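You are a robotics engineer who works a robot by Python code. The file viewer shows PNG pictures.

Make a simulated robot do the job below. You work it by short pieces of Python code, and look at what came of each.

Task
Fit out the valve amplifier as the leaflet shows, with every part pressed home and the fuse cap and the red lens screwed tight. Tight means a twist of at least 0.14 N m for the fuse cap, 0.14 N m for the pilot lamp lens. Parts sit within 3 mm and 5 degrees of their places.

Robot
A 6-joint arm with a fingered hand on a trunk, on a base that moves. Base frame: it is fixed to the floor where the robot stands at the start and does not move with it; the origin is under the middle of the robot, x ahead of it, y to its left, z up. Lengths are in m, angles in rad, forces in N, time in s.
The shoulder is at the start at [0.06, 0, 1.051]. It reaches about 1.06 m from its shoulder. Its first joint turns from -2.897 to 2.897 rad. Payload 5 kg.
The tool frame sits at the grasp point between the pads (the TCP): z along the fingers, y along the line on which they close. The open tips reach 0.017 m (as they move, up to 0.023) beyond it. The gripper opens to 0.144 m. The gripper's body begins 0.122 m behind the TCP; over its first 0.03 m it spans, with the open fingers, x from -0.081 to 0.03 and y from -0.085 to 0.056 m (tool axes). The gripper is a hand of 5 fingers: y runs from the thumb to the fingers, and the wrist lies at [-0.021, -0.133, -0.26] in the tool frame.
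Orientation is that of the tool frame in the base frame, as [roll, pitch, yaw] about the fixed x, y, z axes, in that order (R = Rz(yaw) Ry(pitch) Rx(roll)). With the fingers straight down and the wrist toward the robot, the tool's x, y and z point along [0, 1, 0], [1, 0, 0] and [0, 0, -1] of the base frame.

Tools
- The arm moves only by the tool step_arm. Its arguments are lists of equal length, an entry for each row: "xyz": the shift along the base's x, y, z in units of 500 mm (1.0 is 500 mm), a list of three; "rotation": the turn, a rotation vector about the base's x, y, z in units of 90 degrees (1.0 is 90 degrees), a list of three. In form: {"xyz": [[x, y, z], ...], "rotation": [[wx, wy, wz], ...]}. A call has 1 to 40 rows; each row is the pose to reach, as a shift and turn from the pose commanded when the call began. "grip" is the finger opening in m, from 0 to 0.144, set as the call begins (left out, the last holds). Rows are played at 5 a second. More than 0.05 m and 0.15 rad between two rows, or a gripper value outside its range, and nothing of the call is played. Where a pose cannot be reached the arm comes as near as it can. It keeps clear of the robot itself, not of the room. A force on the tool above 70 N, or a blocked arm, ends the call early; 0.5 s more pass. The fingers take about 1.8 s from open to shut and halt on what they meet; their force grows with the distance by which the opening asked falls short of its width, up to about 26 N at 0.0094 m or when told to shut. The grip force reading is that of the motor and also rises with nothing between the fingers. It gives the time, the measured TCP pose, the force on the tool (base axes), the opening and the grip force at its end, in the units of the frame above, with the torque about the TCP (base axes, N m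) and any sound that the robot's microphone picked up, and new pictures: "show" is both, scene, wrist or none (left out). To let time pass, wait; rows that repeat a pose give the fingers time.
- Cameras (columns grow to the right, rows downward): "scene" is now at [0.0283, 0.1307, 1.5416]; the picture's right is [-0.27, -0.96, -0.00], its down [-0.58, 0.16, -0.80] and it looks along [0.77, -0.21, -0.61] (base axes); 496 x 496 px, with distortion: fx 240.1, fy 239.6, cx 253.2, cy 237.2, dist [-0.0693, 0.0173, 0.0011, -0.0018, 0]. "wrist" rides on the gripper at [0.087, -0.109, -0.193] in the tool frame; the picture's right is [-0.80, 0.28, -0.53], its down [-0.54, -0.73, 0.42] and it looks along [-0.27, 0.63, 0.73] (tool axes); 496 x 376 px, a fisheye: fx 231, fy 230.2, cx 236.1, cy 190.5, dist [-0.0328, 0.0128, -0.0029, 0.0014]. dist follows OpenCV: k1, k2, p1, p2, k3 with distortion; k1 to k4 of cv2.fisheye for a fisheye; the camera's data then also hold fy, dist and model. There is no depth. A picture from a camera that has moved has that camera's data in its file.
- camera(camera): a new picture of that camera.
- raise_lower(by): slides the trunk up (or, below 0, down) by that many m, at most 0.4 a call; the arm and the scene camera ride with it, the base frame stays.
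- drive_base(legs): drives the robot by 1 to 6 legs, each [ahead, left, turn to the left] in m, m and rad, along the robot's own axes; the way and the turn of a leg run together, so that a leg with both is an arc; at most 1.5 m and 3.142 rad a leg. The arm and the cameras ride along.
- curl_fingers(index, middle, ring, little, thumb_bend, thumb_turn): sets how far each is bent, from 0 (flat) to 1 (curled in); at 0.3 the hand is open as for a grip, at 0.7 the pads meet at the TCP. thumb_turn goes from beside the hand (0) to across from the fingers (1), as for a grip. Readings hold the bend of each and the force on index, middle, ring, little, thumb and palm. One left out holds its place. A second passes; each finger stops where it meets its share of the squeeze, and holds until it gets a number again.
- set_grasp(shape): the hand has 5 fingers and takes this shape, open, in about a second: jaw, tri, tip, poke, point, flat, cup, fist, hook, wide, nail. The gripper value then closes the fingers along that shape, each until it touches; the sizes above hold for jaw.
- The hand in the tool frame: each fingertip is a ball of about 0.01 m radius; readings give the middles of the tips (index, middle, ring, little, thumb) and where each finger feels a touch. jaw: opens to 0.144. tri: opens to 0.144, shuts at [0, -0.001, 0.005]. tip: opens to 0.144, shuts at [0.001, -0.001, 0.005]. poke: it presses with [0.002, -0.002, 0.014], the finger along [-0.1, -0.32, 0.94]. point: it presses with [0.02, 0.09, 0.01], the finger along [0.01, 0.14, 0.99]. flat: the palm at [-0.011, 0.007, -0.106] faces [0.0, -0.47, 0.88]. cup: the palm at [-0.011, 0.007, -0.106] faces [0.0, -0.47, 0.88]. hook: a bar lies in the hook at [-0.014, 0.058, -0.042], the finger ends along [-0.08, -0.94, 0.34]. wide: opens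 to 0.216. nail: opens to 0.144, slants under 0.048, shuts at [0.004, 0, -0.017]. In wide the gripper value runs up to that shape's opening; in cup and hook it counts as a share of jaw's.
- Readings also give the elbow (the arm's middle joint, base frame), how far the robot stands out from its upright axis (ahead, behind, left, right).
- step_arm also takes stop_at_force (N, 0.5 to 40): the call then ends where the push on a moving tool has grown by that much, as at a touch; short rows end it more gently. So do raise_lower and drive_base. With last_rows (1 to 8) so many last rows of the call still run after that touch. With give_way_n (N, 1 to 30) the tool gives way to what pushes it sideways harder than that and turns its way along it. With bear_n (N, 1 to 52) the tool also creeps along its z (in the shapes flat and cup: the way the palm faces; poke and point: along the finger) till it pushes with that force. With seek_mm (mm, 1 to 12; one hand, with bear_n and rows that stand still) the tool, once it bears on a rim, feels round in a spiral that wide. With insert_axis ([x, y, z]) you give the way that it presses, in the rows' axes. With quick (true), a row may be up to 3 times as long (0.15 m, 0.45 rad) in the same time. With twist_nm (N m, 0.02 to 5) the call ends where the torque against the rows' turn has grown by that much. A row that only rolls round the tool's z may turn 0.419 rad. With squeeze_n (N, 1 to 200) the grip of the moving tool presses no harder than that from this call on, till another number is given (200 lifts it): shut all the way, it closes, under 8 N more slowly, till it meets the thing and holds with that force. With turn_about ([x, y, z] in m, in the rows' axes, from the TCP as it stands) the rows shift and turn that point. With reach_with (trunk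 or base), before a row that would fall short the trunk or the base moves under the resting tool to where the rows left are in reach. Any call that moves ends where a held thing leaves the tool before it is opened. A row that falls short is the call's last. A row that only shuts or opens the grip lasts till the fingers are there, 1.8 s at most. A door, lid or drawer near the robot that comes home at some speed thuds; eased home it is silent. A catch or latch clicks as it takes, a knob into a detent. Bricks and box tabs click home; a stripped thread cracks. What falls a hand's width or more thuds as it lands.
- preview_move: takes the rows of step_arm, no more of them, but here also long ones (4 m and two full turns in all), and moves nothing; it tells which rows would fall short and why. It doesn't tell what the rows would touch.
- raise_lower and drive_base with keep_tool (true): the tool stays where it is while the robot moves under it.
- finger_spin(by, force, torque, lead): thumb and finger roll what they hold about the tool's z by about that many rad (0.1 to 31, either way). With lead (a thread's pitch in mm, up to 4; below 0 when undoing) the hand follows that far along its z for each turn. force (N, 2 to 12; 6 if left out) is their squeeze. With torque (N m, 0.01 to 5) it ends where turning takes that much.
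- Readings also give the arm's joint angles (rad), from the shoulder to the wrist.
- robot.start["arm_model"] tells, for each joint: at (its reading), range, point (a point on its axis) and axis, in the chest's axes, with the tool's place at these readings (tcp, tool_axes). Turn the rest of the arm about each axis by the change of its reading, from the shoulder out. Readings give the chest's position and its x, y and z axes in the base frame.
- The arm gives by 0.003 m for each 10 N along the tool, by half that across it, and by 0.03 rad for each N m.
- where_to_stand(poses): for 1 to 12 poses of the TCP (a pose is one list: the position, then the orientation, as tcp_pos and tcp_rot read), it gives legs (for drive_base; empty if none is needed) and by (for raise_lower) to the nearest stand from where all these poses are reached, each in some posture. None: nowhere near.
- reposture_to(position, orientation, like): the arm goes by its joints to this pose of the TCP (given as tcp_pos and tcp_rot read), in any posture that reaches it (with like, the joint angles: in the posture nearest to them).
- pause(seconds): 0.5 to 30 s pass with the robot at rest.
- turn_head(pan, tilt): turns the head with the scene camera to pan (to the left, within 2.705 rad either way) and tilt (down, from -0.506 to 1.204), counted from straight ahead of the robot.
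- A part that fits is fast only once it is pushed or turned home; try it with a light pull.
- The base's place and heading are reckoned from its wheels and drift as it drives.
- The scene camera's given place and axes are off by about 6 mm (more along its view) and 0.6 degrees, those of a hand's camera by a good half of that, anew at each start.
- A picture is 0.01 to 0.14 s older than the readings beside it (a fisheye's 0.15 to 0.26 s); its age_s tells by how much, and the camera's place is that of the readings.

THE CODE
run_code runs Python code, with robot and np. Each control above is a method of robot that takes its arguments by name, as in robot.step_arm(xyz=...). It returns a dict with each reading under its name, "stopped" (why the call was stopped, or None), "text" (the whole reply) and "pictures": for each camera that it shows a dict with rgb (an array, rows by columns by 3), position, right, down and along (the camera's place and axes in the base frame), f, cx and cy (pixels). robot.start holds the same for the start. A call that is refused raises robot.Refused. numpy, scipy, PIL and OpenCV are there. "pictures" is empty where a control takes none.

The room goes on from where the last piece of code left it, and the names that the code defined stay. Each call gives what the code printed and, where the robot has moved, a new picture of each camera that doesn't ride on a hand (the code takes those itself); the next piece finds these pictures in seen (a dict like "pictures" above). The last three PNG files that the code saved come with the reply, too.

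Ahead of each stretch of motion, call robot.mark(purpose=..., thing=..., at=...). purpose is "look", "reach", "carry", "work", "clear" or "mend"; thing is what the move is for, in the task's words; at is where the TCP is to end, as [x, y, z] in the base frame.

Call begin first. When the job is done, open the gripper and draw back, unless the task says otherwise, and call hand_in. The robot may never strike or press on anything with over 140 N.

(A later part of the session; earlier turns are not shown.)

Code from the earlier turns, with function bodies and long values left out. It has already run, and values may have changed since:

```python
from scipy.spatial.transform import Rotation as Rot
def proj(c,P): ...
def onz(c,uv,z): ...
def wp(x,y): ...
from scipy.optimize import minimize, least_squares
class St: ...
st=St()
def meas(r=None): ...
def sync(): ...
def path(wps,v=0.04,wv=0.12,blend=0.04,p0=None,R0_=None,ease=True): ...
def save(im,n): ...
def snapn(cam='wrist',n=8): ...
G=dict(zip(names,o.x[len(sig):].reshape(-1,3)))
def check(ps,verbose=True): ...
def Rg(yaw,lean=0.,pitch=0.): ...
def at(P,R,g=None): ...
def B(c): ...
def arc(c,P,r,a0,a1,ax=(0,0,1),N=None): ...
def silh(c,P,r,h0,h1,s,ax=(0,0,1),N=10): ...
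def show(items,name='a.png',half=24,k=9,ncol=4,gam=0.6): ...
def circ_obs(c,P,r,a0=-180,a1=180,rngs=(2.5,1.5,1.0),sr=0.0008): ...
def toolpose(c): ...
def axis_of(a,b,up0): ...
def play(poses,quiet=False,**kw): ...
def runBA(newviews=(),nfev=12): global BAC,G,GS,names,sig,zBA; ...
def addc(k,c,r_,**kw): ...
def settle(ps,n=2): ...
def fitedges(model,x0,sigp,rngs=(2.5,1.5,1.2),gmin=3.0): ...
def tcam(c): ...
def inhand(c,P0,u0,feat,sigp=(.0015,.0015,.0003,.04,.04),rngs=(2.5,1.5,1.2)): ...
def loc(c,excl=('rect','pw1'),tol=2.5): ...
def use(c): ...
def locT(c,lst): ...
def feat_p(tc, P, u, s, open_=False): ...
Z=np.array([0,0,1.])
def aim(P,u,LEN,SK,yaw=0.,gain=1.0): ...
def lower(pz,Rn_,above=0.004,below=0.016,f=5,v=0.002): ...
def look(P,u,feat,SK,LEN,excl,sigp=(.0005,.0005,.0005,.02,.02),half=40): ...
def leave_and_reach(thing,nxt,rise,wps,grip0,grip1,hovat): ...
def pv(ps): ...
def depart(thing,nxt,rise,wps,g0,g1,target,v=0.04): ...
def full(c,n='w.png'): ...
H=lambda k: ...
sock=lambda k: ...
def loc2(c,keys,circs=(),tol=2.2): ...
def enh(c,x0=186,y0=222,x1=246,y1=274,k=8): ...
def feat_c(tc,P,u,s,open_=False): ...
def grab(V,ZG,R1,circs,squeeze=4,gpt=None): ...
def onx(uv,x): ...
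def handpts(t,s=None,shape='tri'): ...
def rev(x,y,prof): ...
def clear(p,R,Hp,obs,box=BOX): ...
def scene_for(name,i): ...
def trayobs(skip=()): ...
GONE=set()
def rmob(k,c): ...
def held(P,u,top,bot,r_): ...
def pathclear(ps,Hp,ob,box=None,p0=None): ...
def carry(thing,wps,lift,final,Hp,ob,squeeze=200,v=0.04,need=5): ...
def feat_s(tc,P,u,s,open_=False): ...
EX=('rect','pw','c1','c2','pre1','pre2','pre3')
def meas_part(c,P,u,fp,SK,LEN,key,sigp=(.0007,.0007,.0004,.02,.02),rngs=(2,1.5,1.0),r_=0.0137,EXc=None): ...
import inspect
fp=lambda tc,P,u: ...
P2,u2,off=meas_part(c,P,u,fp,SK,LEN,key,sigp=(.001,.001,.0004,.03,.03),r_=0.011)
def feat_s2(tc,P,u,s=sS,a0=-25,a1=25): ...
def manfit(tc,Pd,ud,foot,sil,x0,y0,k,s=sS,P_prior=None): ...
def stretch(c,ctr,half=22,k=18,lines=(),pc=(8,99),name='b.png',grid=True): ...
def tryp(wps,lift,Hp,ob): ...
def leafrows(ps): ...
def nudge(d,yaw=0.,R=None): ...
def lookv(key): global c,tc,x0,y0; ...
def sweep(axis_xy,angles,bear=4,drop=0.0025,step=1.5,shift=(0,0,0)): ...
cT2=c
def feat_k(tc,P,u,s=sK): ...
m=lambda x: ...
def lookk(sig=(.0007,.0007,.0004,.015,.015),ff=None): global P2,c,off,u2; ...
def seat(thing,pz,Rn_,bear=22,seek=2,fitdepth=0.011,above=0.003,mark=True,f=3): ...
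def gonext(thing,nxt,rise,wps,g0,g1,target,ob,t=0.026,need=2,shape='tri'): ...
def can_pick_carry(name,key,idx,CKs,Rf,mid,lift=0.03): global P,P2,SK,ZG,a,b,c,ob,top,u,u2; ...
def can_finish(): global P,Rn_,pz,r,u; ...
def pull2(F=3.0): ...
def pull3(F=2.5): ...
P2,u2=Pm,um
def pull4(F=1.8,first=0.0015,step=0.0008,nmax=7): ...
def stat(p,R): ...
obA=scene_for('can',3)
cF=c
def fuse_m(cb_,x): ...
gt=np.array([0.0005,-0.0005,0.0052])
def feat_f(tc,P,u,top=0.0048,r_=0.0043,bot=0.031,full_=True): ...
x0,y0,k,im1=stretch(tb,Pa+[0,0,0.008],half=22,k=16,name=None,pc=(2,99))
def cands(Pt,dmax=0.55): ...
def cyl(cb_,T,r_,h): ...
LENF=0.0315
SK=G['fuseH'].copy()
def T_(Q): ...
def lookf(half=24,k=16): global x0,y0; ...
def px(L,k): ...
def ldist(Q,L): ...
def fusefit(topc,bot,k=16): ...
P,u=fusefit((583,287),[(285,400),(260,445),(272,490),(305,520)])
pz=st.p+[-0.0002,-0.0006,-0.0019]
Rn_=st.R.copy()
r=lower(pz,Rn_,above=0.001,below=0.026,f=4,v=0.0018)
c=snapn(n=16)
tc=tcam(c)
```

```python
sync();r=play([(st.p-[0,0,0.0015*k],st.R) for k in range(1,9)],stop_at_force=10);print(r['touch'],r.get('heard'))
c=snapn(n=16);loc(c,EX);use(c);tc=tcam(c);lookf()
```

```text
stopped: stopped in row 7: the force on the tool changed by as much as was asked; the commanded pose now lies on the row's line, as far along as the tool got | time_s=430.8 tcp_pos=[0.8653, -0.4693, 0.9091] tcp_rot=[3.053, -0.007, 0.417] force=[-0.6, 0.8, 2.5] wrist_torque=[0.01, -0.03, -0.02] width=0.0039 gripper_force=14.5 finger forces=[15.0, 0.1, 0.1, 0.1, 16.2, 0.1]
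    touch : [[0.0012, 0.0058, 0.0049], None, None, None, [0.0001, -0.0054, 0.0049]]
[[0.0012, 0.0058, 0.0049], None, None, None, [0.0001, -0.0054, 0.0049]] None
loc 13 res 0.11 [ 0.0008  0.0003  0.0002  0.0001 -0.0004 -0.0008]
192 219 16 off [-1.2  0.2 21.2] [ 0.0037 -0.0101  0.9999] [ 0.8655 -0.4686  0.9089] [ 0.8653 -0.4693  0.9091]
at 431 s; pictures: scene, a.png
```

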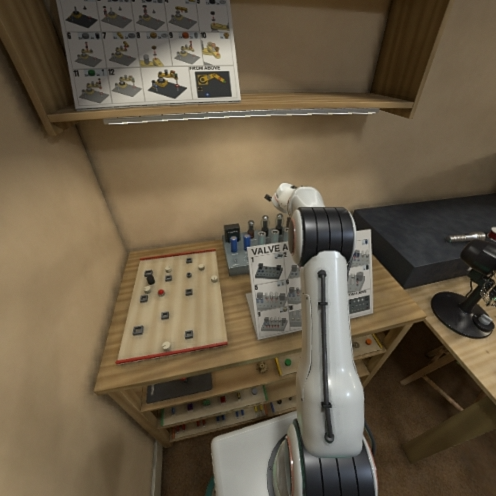

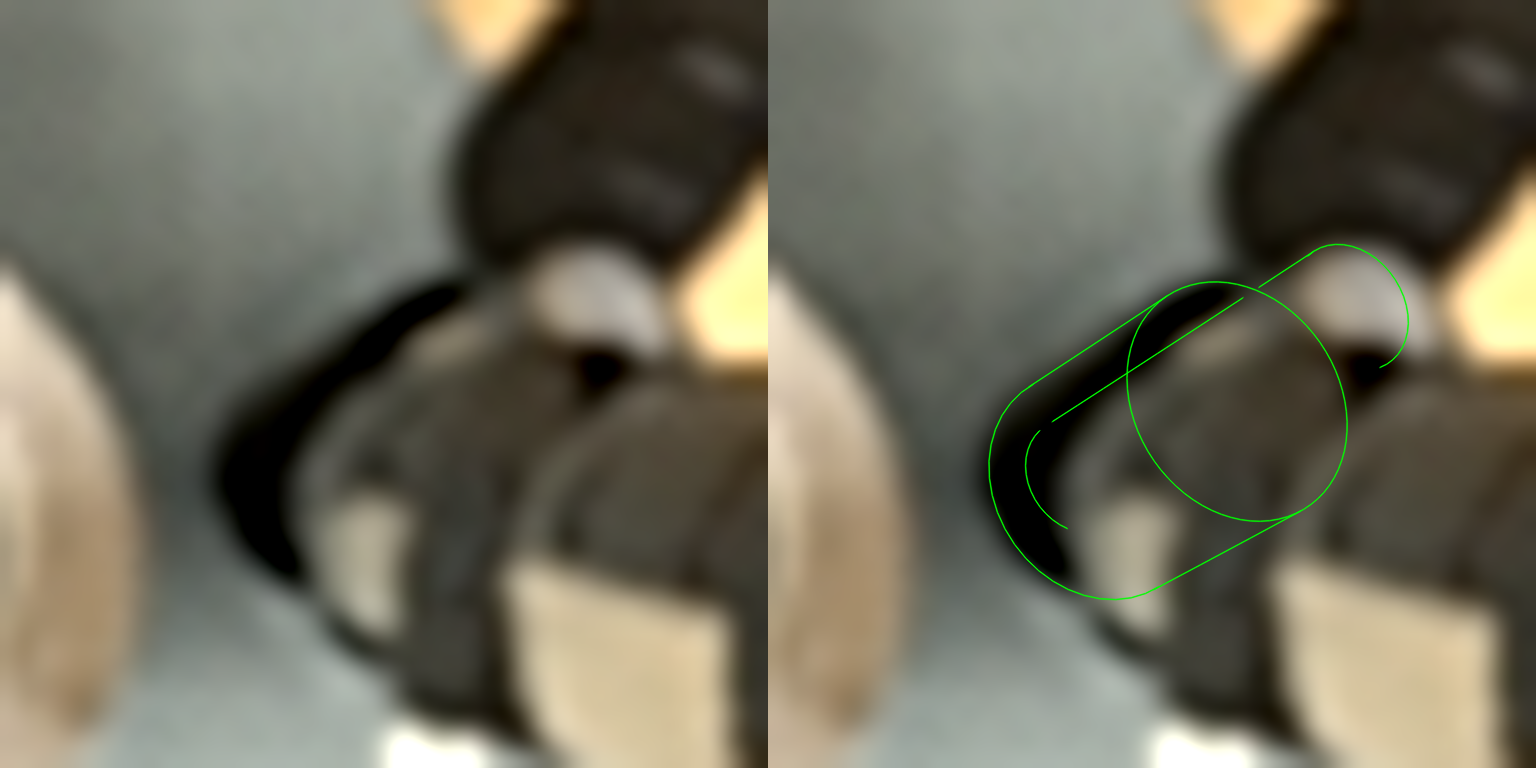

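```python
sync();n0=len(st.log)
V=G['fcapT'].copy();R1=Rg(40,0,0);hv=at([V[0],V[1],0.882],R1,gt);ZG=V[2]-0.008;tg=at([V[0],V[1],ZG],R1,gt)
obT=trayobs(('fcap',));print([(y_,)+tuple(clear(at([V[0],V[1],ZG],Rg(y_,0,0),gt)[0],Rg(y_,0,0),handpts(0.029,0.031,'tip'),obT,{'pB':((0.864,0.175,0.82),(0.9,0.211,0.842)),'cB':((0.819,0.098,0.82),(0.85,0.128,0.842))})) for y_ in(25,32,40,48)],stat(*tg))
wps=[(np.array((0.81,-0.40,0.975)),Rg(-60,0,3)),(np.array((0.80,-0.10,0.985)),Rg(-15,0,2)),(np.array((0.825,0.14,0.95)),Rg(33,0,0)),(hv[0]+[0,0,0.02],R1),hv]
ob=dict(obA);ob.update(trayobs())
ps=settle(path([(st.p+[0,0,0.03],st.R)]+wps,v=0.04,blend=0.022),2);print(pathclear(ps,handpts(0.03,0.031,'tip'),ob),check(ps))
```

```text
[(25, np.float64(-0.0020569937730467204), 'pB'), (32, np.float64(-0.0006617755045200506), 'pB'), (40, np.float64(0.001330823170885188), 'pB'), (48, np.float64(0.0037785736096290524), 'pB')] (155, 80, np.float64(0.0), array([ 0.29,  0.53, -0.77]))
n=24 leaf 0.059 wall 0.080 shelf 0.124 ikerr 0.0000 dqmax 0.19 qend [-0.39  0.69  0.    1.34  0.23  0.59 -0.73] ['every row is in reach']
(np.float64(17.0), 'pre3', 0) True
at 431 s; pictures: scene
```

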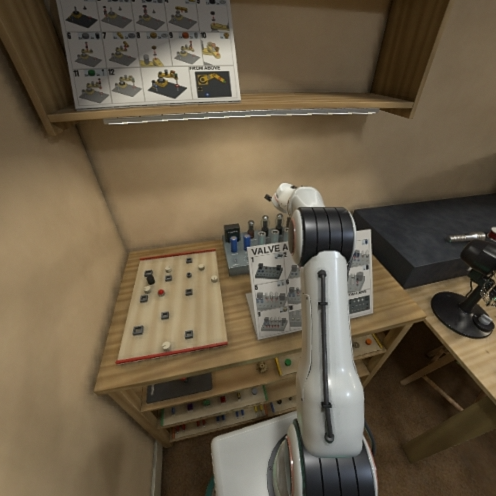

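```python
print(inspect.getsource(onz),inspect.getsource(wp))
def box3(ctr,h,z0,z1,yaw=-3.4):
    R_=Rot.from_euler('z',yaw,degrees=True).as_matrix();q=np.array([[h,h],[-h,h],[-h,-h],[h,-h],[h,h]])
    return [np.c_[q,np.zeros(5)]@R_.T+[ctr[0],ctr[1],z] for z in(z0,z1)]
COL={'pB':(G['pBT'],0.015),'pA':(G['pAT'],0.015),'rectC':(G['rect2'],0.0135),'cA':(G['capA'],0.0125),'cB':(G['capB'],0.0125),'sA':(G['svA'],0.0115),'sB':(G['svB'],0.0115),'sC':(G['svC'],0.0115)}
show([(B(v),np.r_[COL[k_][0][:2],0.835],box3(COL[k_][0],COL[k_][1],0.829,0.839)) for v,k_ in((cF,'pB'),(cT2,'pB'),(cF,'cB'),(cT2,'cB'),(cT2,'rectC'),(cT2,'sB'),(cT2,'sA'),(cF,'sC'))],half=22,k=8)
```

```text
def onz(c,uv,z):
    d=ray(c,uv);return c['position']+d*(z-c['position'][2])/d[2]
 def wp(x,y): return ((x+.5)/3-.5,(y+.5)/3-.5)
at 431 s; pictures: a.png
```

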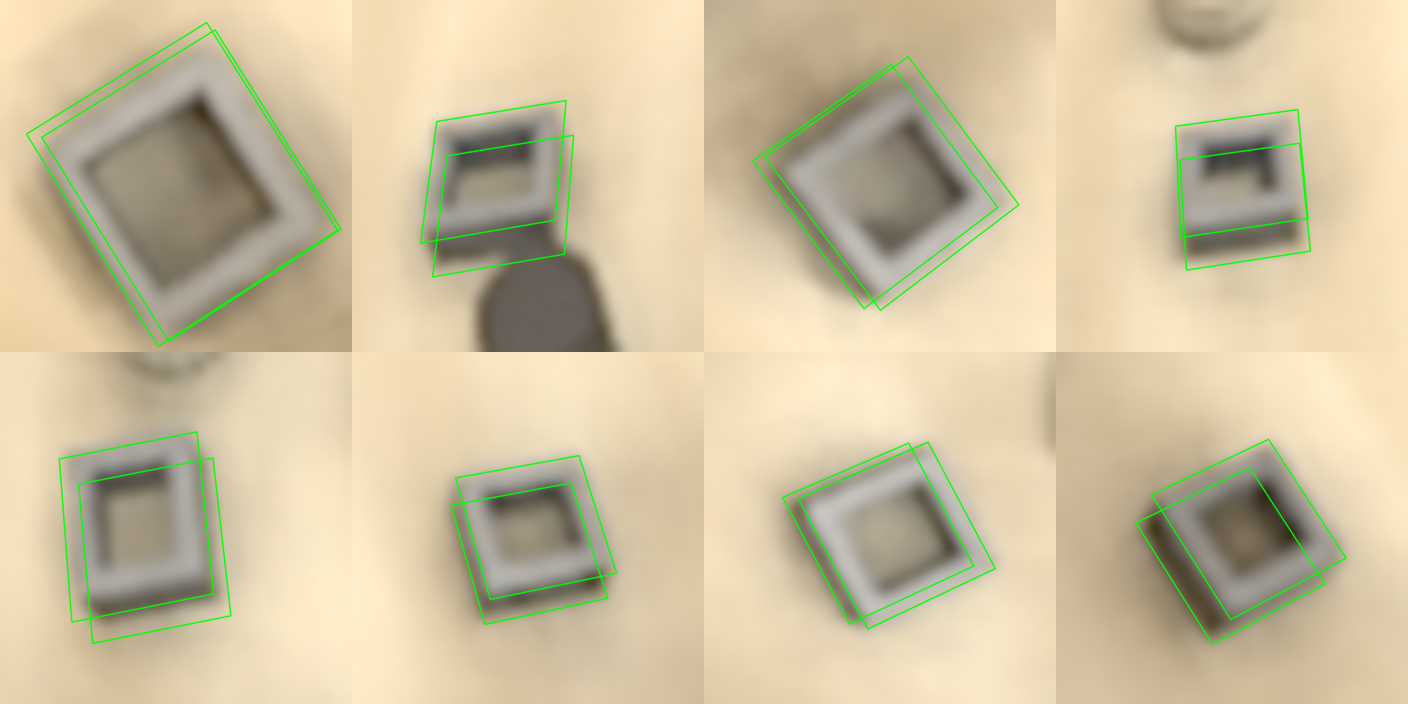

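```python
TB={k_:((q[0]-h,q[1]-h,0.82),(q[0]+h,q[1]+h,0.839)) for k_,(q,h) in COL.items()}
TB['rail']=((0.49,-0.07,0.82),(0.525,0.27,0.836))
R1=Rg(42,0,0);ZG=V[2]-0.0078;hv=at([V[0],V[1],0.882],R1,gt);tg=at([V[0],V[1],ZG],R1,gt)
print(clear(*tg,handpts(0.028,0.030,'tip'),obT,TB))
wps=[(np.array((0.81,-0.40,0.975)),Rg(-60,0,3)),(np.array((0.80,-0.10,0.985)),Rg(-15,0,2)),(np.array((0.825,0.14,0.95)),Rg(33,0,0)),(hv[0]+[0,0,0.02],R1),hv]
r=gonext('fuse','fuse cap',0.03,wps,0.018,0.038,tg[0],ob,t=0.029,shape='tip');print([L.get('heard') for L in st.log[n0:]],r['fingertips'])
c=snapn(n=12);full(c)
its=[circ_obs(c,G[k_],r_) for k_,r_ in(('fcapT',0.0127),('knD',0.0118),('knE',0.0118))];print([i[1] for i in its]);show([i[2] for i in its],half=24,k=8)
```

```text
(np.float64(0.006952899773555695), 'pB')
clear (np.float64(17.0), 'pre3', 0)
n=24 leaf 0.059 wall 0.079 shelf 0.124 ikerr 0.0000 dqmax 0.19 qend [-0.39  0.7   0.    1.33  0.26  0.61 -0.8 ] ['every row is in reach']
stopped: None | time_s=438.2 tcp_pos=[0.8343, 0.1793, 0.8856] tcp_rot=[-3.139, 0.0, 2.303] force=[0.5, 0.0, 0.4] mean force=[-0.04, 0.08, -0.14] wrist_torque=[-0.02, 0.01, -0.02] width=0.0369 gripper_force=0.0 finger forces=[0.0, 0.0, 0.0, 0.0, 0.0, 0.0]
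[None, None] [[0.0004, 0.028, 0.0056], [-0.0124, -0.0049, -0.0666], [-0.0348, -0.011, -0.0791], [-0.0497, -0.0115, -0.0878], [0.0004, -0.0294, 0.0039]]
[np.float64(0.012873517875164513), np.float64(0.011847323525071446), np.float64(0.01199215431089887)]
at 438 s; pictures: scene, w.png, a.png
```

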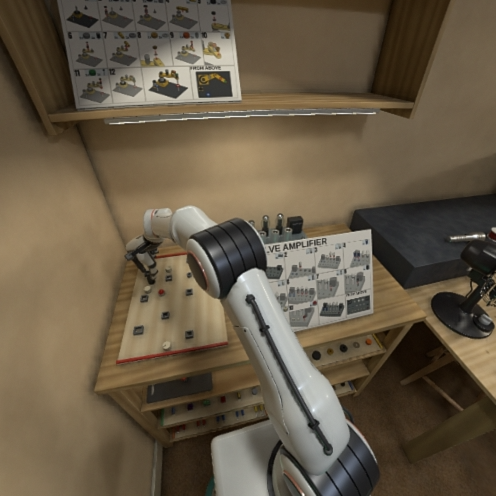

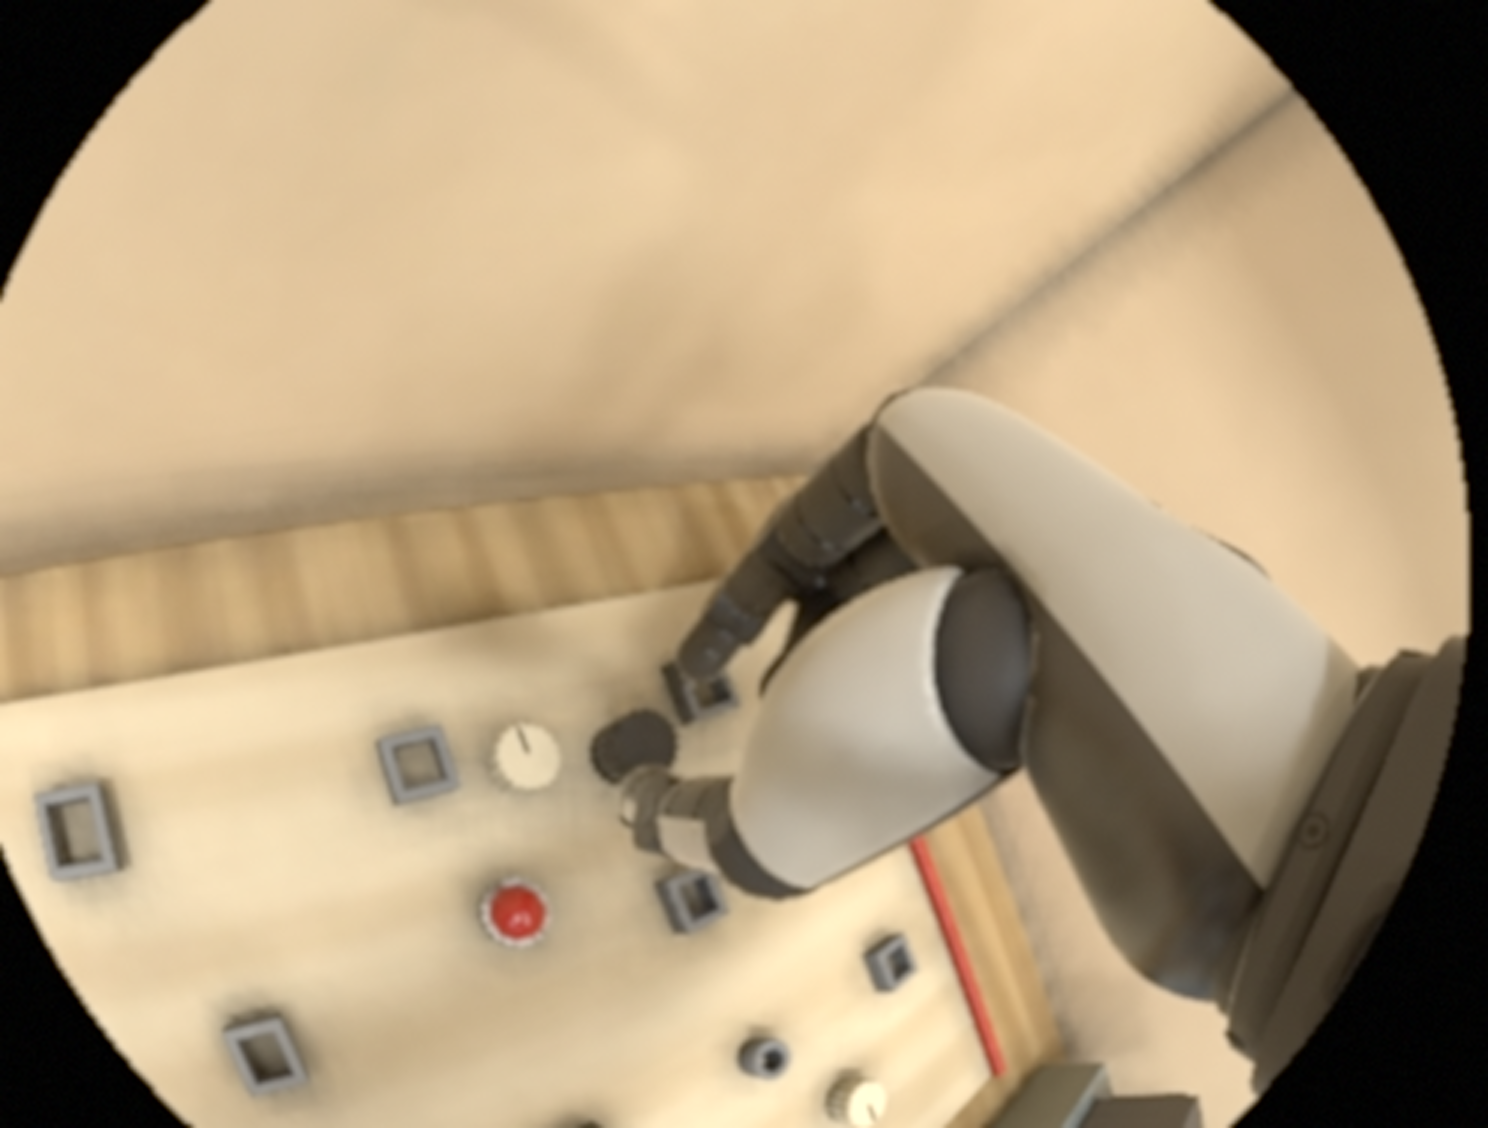

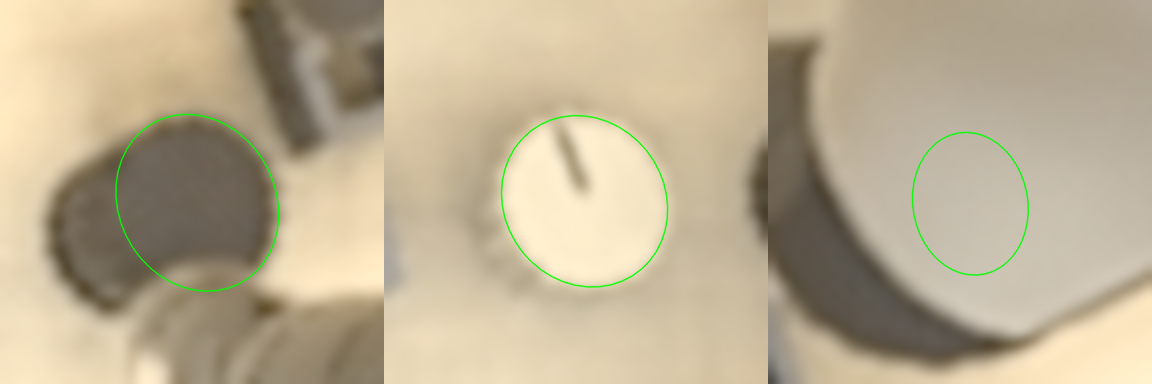

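```python
cC_=c;items=[]
addc('knD',c,0.0118);addc('knC',c,0.0118);addc('fcapT',c,0.0127,a0=-250,a1=-70);runBA([c]);print(G['fcapT'],G['knD'])
cb=B(c)
def cap_m(cb_,x): 
    T=np.array([x[0],x[1],x[2]]);return [arc(cb_,T,x[3],-250,-85),silh(cb_,T,x[3],-x[4]+0.002,-0.002,-1,Z,6),arc(cb_,T-[0,0,x[4]],x[3],-85,45)]
x,e=fitedges(lambda x:[(cb,q) for q in cap_m(cb,x)],[*G['fcapT'],0.0127,0.0275],[.001,.001,.0005,.0004,.002]);print(x,e)
xc=x.copy();it0=(cb,G['fcapT']-[0,0,0.012],cap_m(cb,x))
use(c);V=np.r_[(x[:2]+G['fcapT'][:2])/2,G['fcapT'][2]];ZG=V[2]-0.0078
tg=at([V[0],V[1],ZG],R1,gt);robot.mark(purpose='reach',thing='fuse cap',at=list(map(float,tg[0])))
r=play(settle(path([(tg[0]+[0,0,0.02],R1),tg],v=0.015,blend=0.006),2));a=snapn(n=12)
sP=[0.0078,float(x[3]),float(x[4])-0.0078]
def feat_p(tc,P,u,s=sP): return [arc(tc,P+s[0]*u,s[1],-250,-85,u),silh(tc,P,s[1],-s[2]+0.002,s[0]-0.002,-1,u,8),arc(tc,P-s[2]*u,s[1],-85,20,u)]
locT(a,[('knD',0.0118)]);pa,Ra=toolpose(a);Pa=Ra.T@(np.array([V[0],V[1],ZG])-pa)
P,u,e,it=inhand(a,Pa,Ra.T@Z,feat_p,sigp=(.001,.001,.0004,.002,.002));print(Pa,P,u)
show([it0,it],half=30,k=10)
```

```text
hand-eye [-0.0033  0.0039 -0.0004  0.0077 -0.0044  0.0048] +- [0.0003 0.0003 0.0013 0.0009 0.0008 0.0008] rms 0.9
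[0.8332 0.179  0.856 ] [0.7902 0.1896 0.8464]
[0.8332 0.179  0.856  0.0128 0.0253] [0.0003 0.0001 0.0005 0.0001 0.0007]
stopped: None | time_s=439.7 tcp_pos=[0.8333, 0.1771, 0.8539] tcp_rot=[-3.139, 0.0, 2.303] force=[0.2, -0.9, 0.4] mean force=[-0.08, -0.19, 0.16] wrist_torque=[-0.02, -0.04, -0.01] width=0.0369 gripper_force=0.1 finger forces=[0.0, 0.0, 0.0, 0.0, 0.0, 0.0]
locT [0.02] [-0.0002  0.0002 -0.0001  0.0002  0.0002  0.0001]
[0.0009 0.0012 0.0049] [0.001  0.0009 0.0048] [-0.     -0.0034 -1.    ]
at 440 s; pictures: scene, a.png
```

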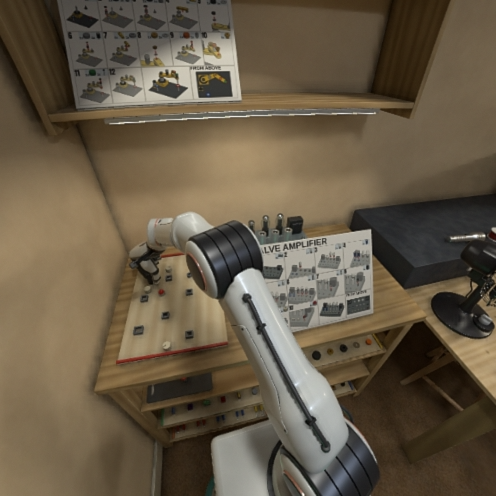

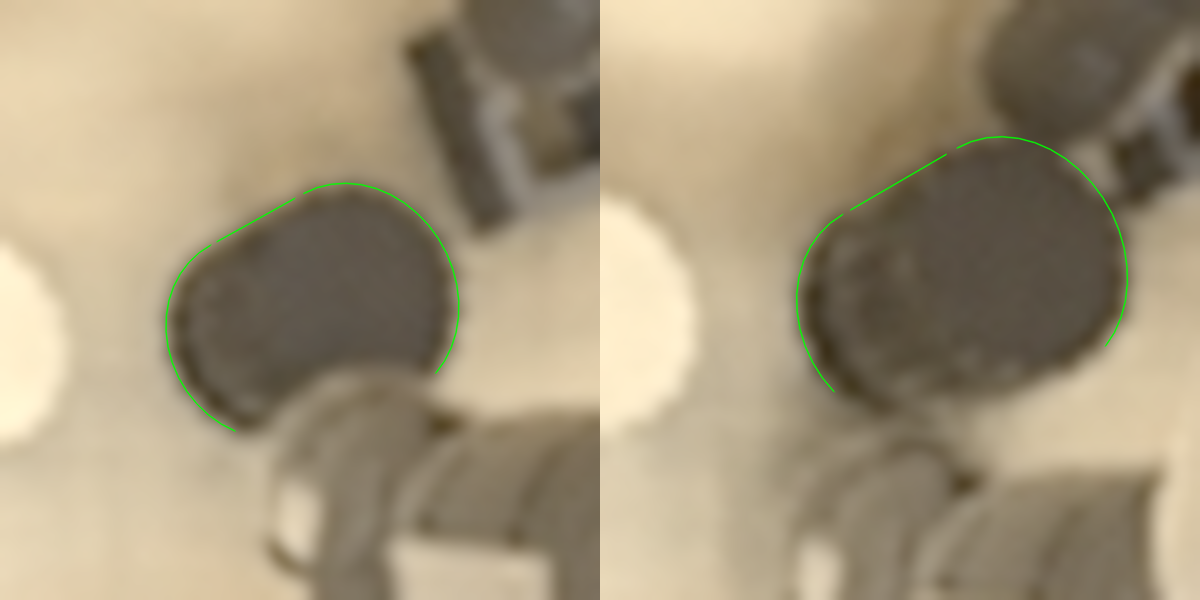

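```python
r=play([(st.p,st.R)]*2,grip=0.0,squeeze_n=3);print(r['fingertips'],r['touch'])
b=snapn(n=12);locT(b,[('knD',0.0118)])
P,u,e,it0=inhand(b,P,u,lambda tc,P,u:[arc(tc,P+sP[0]*u,sP[1],-250,-160,u)]+feat_p(tc,P,u)[1:],sigp=(.001,.0015,.0003,.01,.01));print(P,u,e)
assert min(np.array(r['finger forces'])[[0,4]])>1 and abs(P[0])<0.003
use(b);LENP=sP[2];SK=G['fuseH'].copy();Rf=Rg(-66,0,0);top=np.r_[SK[:2],0.909];pz=top-Rf@(P-LENP*u)
GONE.add('fcap') if isinstance(GONE,set) else GONE.append('fcap')
ob=dict(obA);ob.update(trayobs())
Hp=np.r_[handpts(0.022,0.023,'tip'),held(P,u,0.008,LENP-0.01,0.0128)]
wps=[(np.array((0.825,0.12,0.92)),Rg(32,0,0)),(np.array((0.80,-0.10,0.975)),Rg(-25,0,0)),(np.array((0.805,-0.33,0.98)),Rg(-60,0,0)),(pz+[-0.03,0.0,0.03],Rf),(pz+[0,0,0.016],Rf),(pz+[0,0,0.005],Rf)]
r=carry('fuse cap',wps,0.03,pz-[0,0,0.02],Hp,ob,squeeze=10);print(r['touch'])
def lookp(Hc=0.02,r_=0.0085,ff=None,sig=(.001,.001,.0004,.04,.04),half=26,k=14):
    global c,tc,P2,u2,off,x0,y0
    c=snapn(n=16);loc(c,EX);use(c);tc=tcam(c)
    P2,u2,e,it=inhand(c,P,u,ff or (lambda tc,P,u:[arc(tc,P+sP[0]*u,sP[1],-250,-170,u)]+feat_p(tc,P,u)[1:]),sigp=sig,rngs=(2,1.5,1));print(P2,u2,e)
    off=SK-(st.p+st.R@(P2-LENP*u2));print('off',(off*1e3).round(1),st.R@u2,st.p,meas()[0])
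    hl=[T_(q) for q in cyl(B(c),SK,r_,Hc)]
    x0,y0,k,im1=stretch(tc,P+[0,0,0.015],half=half,k=k,name=None,pc=(1,99));im2=stretch(tc,P+[0,0,0.015],half=half,k=k,name=None,pc=(1,99),lines=it[2]+hl)[3];save(np.hstack([im1,im2]),'a.png')
lookp();show([it0],half=30,k=10,name='b.png')
```

```text
stopped: None | time_s=441.0 tcp_pos=[0.8334, 0.177, 0.8538] tcp_rot=[-3.139, 0.0, 2.303] force=[0.1, 0.0, 0.3] mean force=[-0.03, -0.03, 0.21] wrist_torque=[0.03, -0.03, -0.02] width=0.0232 gripper_force=2.8 finger forces=[3.6, 0.1, 0.0, 0.0, 3.6, 0.0]
    touch : [[0.0008, 0.0122, 0.0059], None, None, None, [0.0004, -0.0156, 0.0037]]
[[0.0006, 0.0206, 0.0058], [-0.0116, -0.005, -0.0734], [-0.0352, -0.0101, -0.0839], [-0.0515, -0.0114, -0.0928], [-0.0001, -0.0242, 0.0038]] [[0.0008, 0.0122, 0.0059], None, None, None, [0.0004, -0.0156, 0.0037]]
locT [0.04] [-0.0005  0.0002 -0.0002  0.0001  0.0004  0.0001]
[ 0.0011 -0.0013  0.0048] [-0.0067 -0.0041 -1.    ] [0.0001 0.0002 0.0003 0.0091 0.0074]
clearance (np.float64(15.0), 'knD', 0)
n=28 leaf 0.065 wall 0.080 shelf 0.110 ikerr 0.0000 dqmax 0.21 qend [ 0.29  0.72  0.    1.17 -0.91  1.05  0.89] ['every row is in reach']
stopped: None | time_s=447.4 tcp_pos=[0.8661, -0.4711, 0.9361] tcp_rot=[3.134, 0.004, 0.422] force=[0.1, 0.2, -1.2] mean force=[0.2, -0.31, -0.13] wrist_torque=[0.0, 0.03, -0.02] width=0.0191 gripper_force=10.3 finger forces=[9.7, 0.1, 0.1, 0.0, 9.7, 0.0]
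    touch : [[0.0018, 0.0133, 0.0065], None, None, None, [-0.0001, -0.0141, 0.0047]]
[[0.0006, 0.0206, 0.0058], [-0.0125, -0.0037, -0.0833], [-0.0366, -0.0061, -0.0925], [-0.053, -0.0079, -0.0996], [-0.0007, -0.0234, 0.004]]
[[0.0018, 0.0133, 0.0065], None, None, None, [-0.0001, -0.0141, 0.0047]]
loc 17 res 0.15 [-0.0003 -0.0007  0.0003 -0.0009  0.0006 -0.0005]
[ 0.0016 -0.0005  0.0047] [ 0.0059  0.0198 -0.9998] [0.0002 0.0003 0.0004 0.0205 0.011 ]
off [ -0.3   1.9 -21.2] [ 0.014  -0.0066  0.9999] [ 0.865  -0.4717  0.9372] [ 0.8661 -0.4711  0.9361]
at 447 s; pictures: scene, a.png, b.png
```

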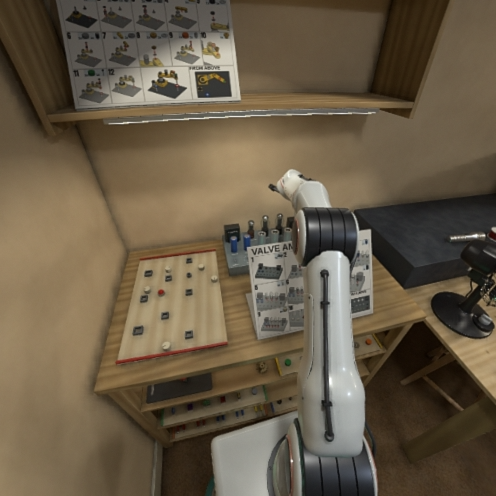

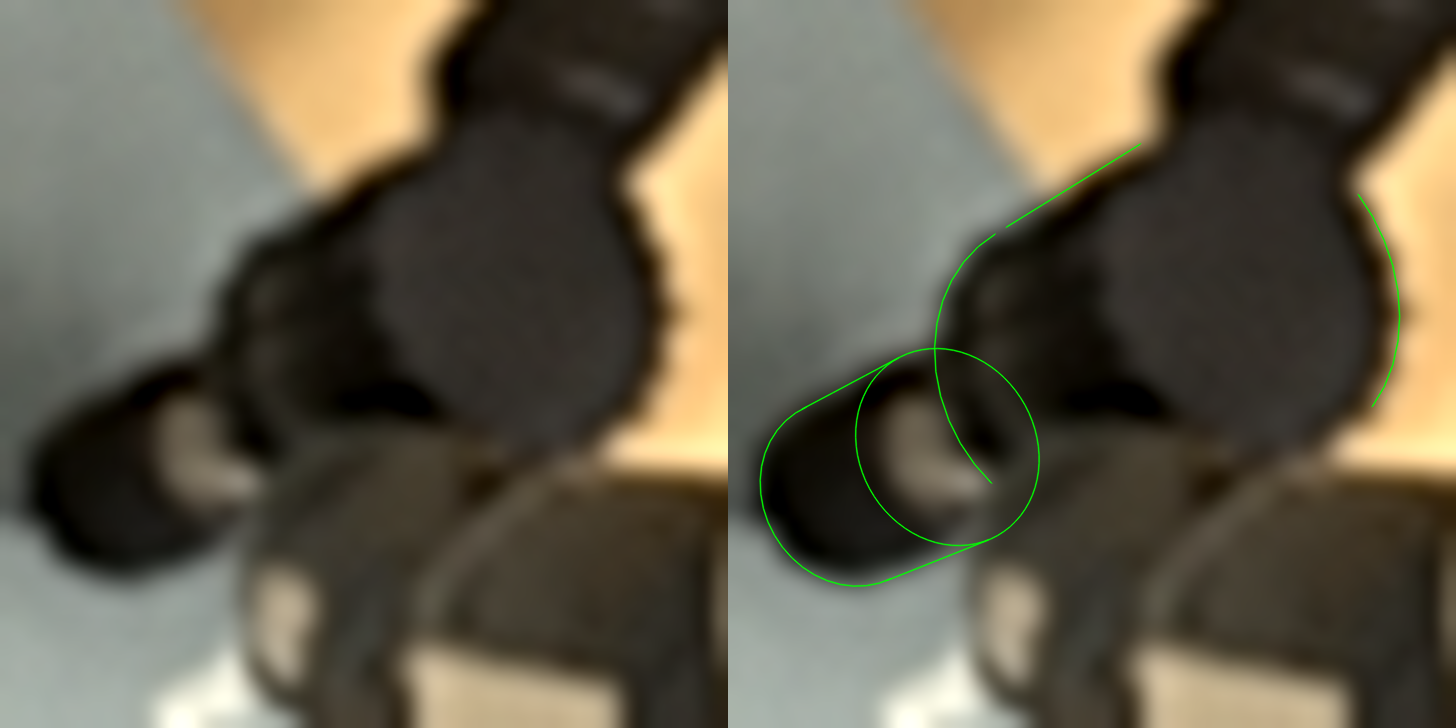

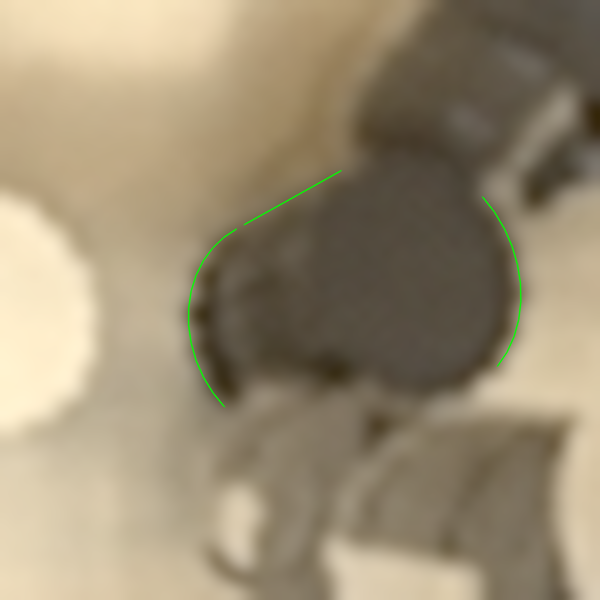

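```python
P,u=P2,u2
Rn_=Rf.copy();pz=SK-Rn_@(P-LENP*u)
robot.mark(purpose='carry',thing='fuse cap',at=list(map(float,pz-[0,0,0.004])))
r=play(settle(path([(pz+[0,0,0.018],Rn_),(pz+[0,0,0.002],Rn_)],v=0.004,wv=0.03,blend=0.002,ease=False),2),stop_at_force=2.5)
lookp(sig=(.0007,.0007,.0004,.02,.02))
```

```text
stopped: stopped in row 7: the force on the tool changed by as much as was asked; the commanded pose now lies on the row's line, as far along as the tool got | time_s=449.3 tcp_pos=[0.8655, -0.4687, 0.9201] tcp_rot=[3.141, -0.004, 0.413] force=[-0.1, -0.3, 1.0] mean force=[0.38, 1.06, 2.28] wrist_torque=[-0.03, -0.02, 0.02] width=0.0188 gripper_force=10.3 finger forces=[9.7, 0.0, 0.0, 0.0, 9.6, 0.1]
    touch : [[0.0006, 0.0131, 0.0057], None, None, None, [0.0012, -0.0137, 0.0035]]
loc 17 res 0.13 [ 0.0004 -0.     -0.0001 -0.0003 -0.0002 -0.0008]
[ 0.0019 -0.0005  0.0047] [ 0.0081  0.0137 -0.9999] [0.0002 0.0003 0.0004 0.0162 0.0098]
off [-1.4 -1.7 -3.5] [ 0.0106 -0.0103  0.9999] [ 0.8657 -0.4683  0.9195] [ 0.8655 -0.4687  0.9201]
at 449 s; pictures: scene, a.png
```

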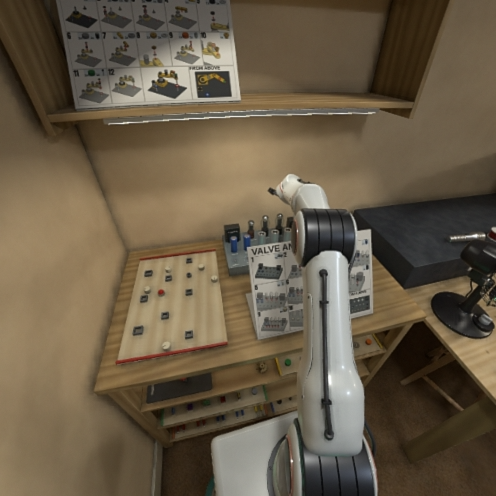

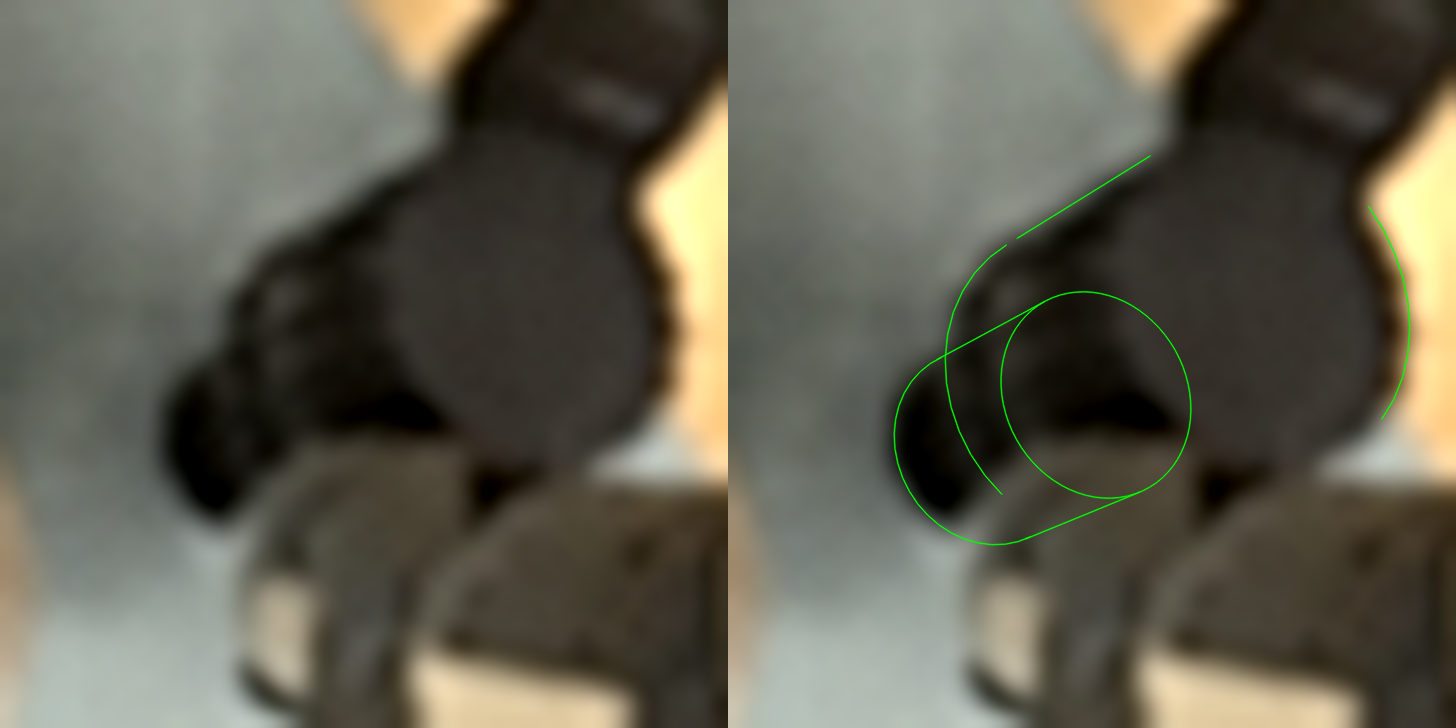

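```python
P,u=P2,u2
r=play([(st.p+[-0.0006,-0.0007,0.0012],st.R)]+settle([(st.p+[-0.0012,-0.0015,0.0012],st.R)],2));lookp(sig=(.0005,.0005,.0004,.01,.01))
```

```text
stopped: None | time_s=450.2 tcp_pos=[0.8639, -0.4708, 0.9213] tcp_rot=[-3.141, -0.004, 0.413] force=[-0.3, -0.7, -0.8] mean force=[0.08, 0.27, 0.37] wrist_torque=[-0.03, 0.0, 0.02] width=0.0188 gripper_force=10.2 finger forces=[9.5, 0.0, 0.0, 0.1, 9.5, 0.1]
    touch : [[0.0008, 0.0131, 0.0063], None, None, None, [0.0016, -0.0135, 0.0053]]
loc 16 res 0.13 [ 0.0008  0.0003 -0.0005  0.     -0.0007 -0.0014]
[ 0.002  -0.0007  0.0047] [ 0.0023  0.0138 -0.9999] [0.0002 0.0002 0.0003 0.0094 0.0074]
off [-0.8  0.  -4.5] [ 0.0048 -0.0128  0.9999] [ 0.865  -0.4703  0.9205] [ 0.8639 -0.4708  0.9213]
at 450 s; pictures: scene, a.png
```

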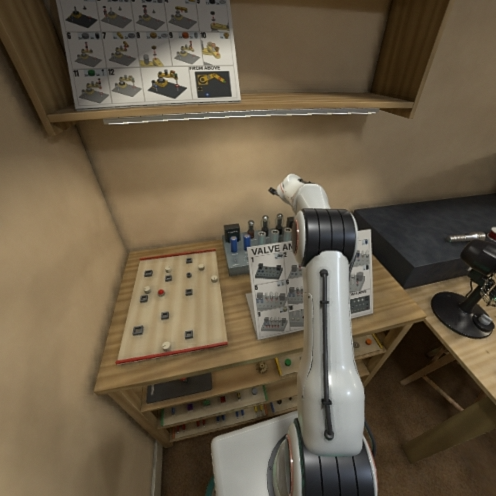

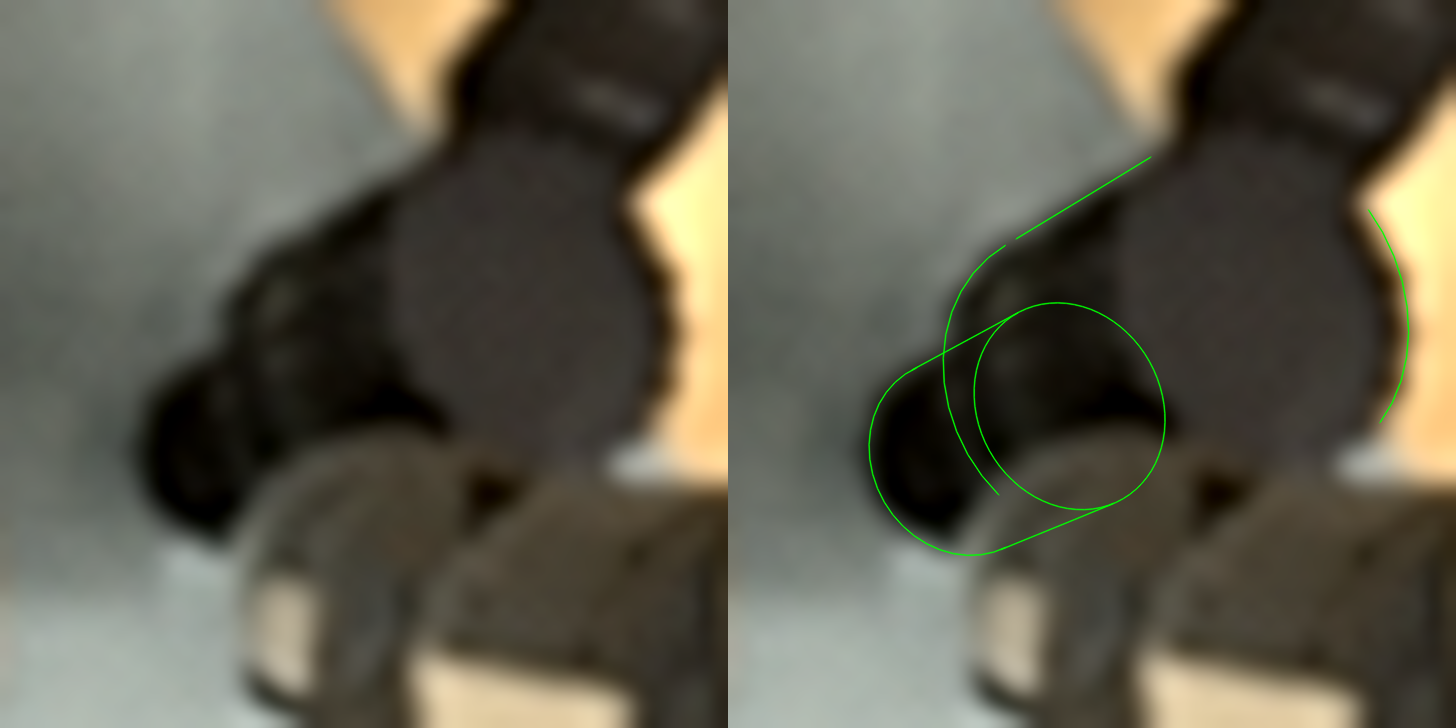

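```python
P,u=P2,u2
robot.mark(purpose='work',thing='fuse cap',at=list(map(float,st.p+off-[0,0,0.004])))
p_=st.p+[-0.0006,0,0]
r=play([(p_-[0,0,0.0012*k],st.R) for k in range(0,14)],stop_at_force=3.5);lookp(sig=(.0005,.0005,.0004,.01,.01))
```

```text
stopped: stopped in row 8: the force on the tool changed by as much as was asked; the commanded pose now lies on the row's line, as far along as the tool got | time_s=452.3 tcp_pos=[0.8638, -0.4685, 0.9168] tcp_rot=[3.141, -0.004, 0.413] force=[0.1, 0.5, 0.7] wrist_torque=[-0.01, -0.04, -0.03] width=0.0185 gripper_force=10.0 finger forces=[9.8, 0.1, 0.1, 0.1, 9.7, 0.0]
    touch : [[0.0009, 0.0131, 0.0059], None, None, None, [0.0012, -0.0147, 0.0051]]
loc 16 res 0.15 [ 0.0008 -0.0004 -0.0001 -0.0006 -0.0006 -0.001 ]
[ 0.0021 -0.0008  0.0046] [-0.0014  0.0146 -0.9999] [0.0002 0.0002 0.0003 0.0093 0.0074]
off [-0.5 -0.8 -0.3] [ 0.002  -0.0149  0.9999] [ 0.8645 -0.4696  0.9163] [ 0.8638 -0.4685  0.9168]
at 452 s; pictures: scene, a.png
```

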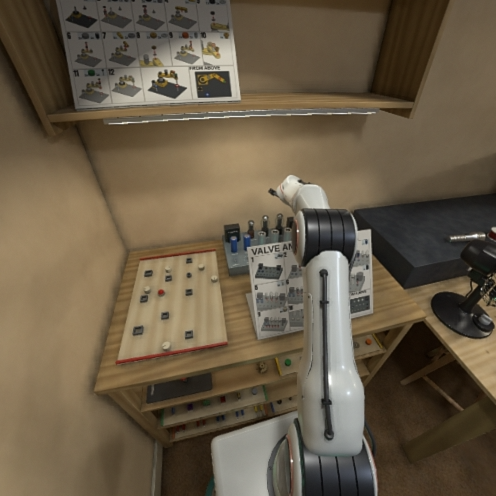

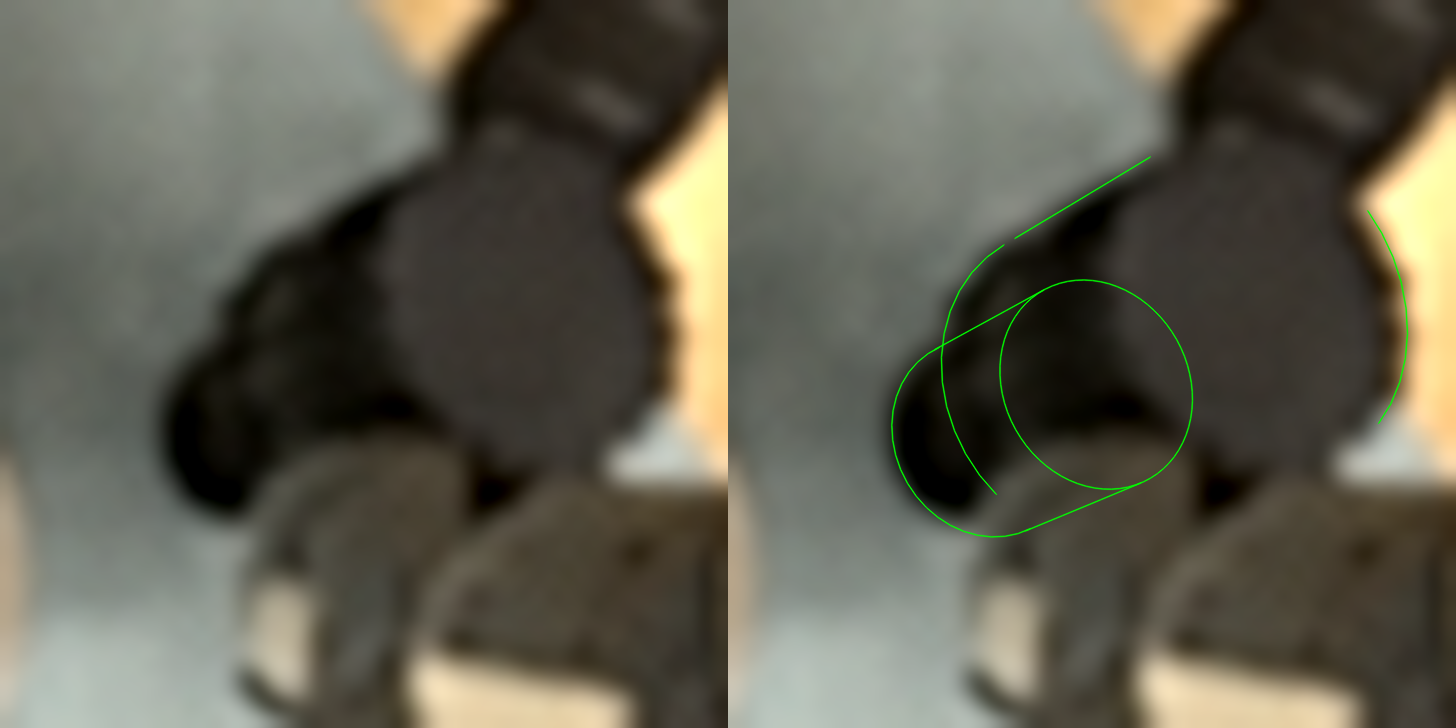

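```python
r=play([(st.p+[-0.0003,-0.0006,-0.0015],st.R)]*2)
def spin(by,force=8,torque=0.2,lead=2.0):
    t0=st.r['time_s'];r=robot.finger_spin(by=by,force=force,torque=torque,lead=lead);st.r=r;st.log.append({k:v for k,v in r.items() if k!='pictures'});sync()
    skip=('shape','bend','joint angles','elbow','trunk','robot x','stands','chest','head','joints allow')
    print('\n'.join(l for l in r['text'].split('\n') if not l.startswith(skip)));print('took',r['time_s']-t0);return r
r=spin(3.14,force=7,torque=0.2,lead=2.0)
lookp(sig=(.001,.001,.002,.02,.02))
```

```text
stopped: None | time_s=452.8 tcp_pos=[0.8636, -0.4686, 0.9165] tcp_rot=[3.141, -0.006, 0.413] force=[1.8, 0.3, 3.2] wrist_torque=[-0.02, -0.03, 0.02] width=0.0189 gripper_force=9.8 finger forces=[9.9, 0.1, 0.0, 0.0, 10.0, 0.0]
    touch : [[0.0009, 0.0131, 0.0059], None, None, None, [0.0009, -0.0143, 0.005]]
time_s: 463.6
tcp_pos: [0.8619, -0.4709, 0.9133]
tcp_rot: [-3.141, -0.004, 0.413]
force: [-0.3, -0.2, 0.0]
wrist_torque: [0.0, 0.02, 0.0]
width: 0.0218
gripper_force: 0.1
finger forces: [0.0, 0.0, 0.0, 0.1, 0.1, 0.0]
fingertips: [[0.0084, 0.0241, 0.006], [-0.0118, -0.0053, -0.0729], [-0.0345, -0.0087, -0.0828], [-0.0521, -0.0097, -0.0923], [-0.007, -0.0247, 0.0051]]
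fingers rolled: 3.176
strokes: 5
took 10.800000000000011
loc 16 res 0.13 [ 0.0011  0.0002  0.0001 -0.0001 -0.0008 -0.0012]
[ 0.0033 -0.0001  0.0036] [-0.0051  0.0168 -0.9998] [0.0004 0.0006 0.0009 0.0168 0.011 ]
off [-0.5 -0.1  1.9] [ 0.0003 -0.0189  0.9998] [ 0.8632 -0.4702  0.9131] [ 0.8619 -0.4709  0.9133]
at 464 s; pictures: scene, a.png
```

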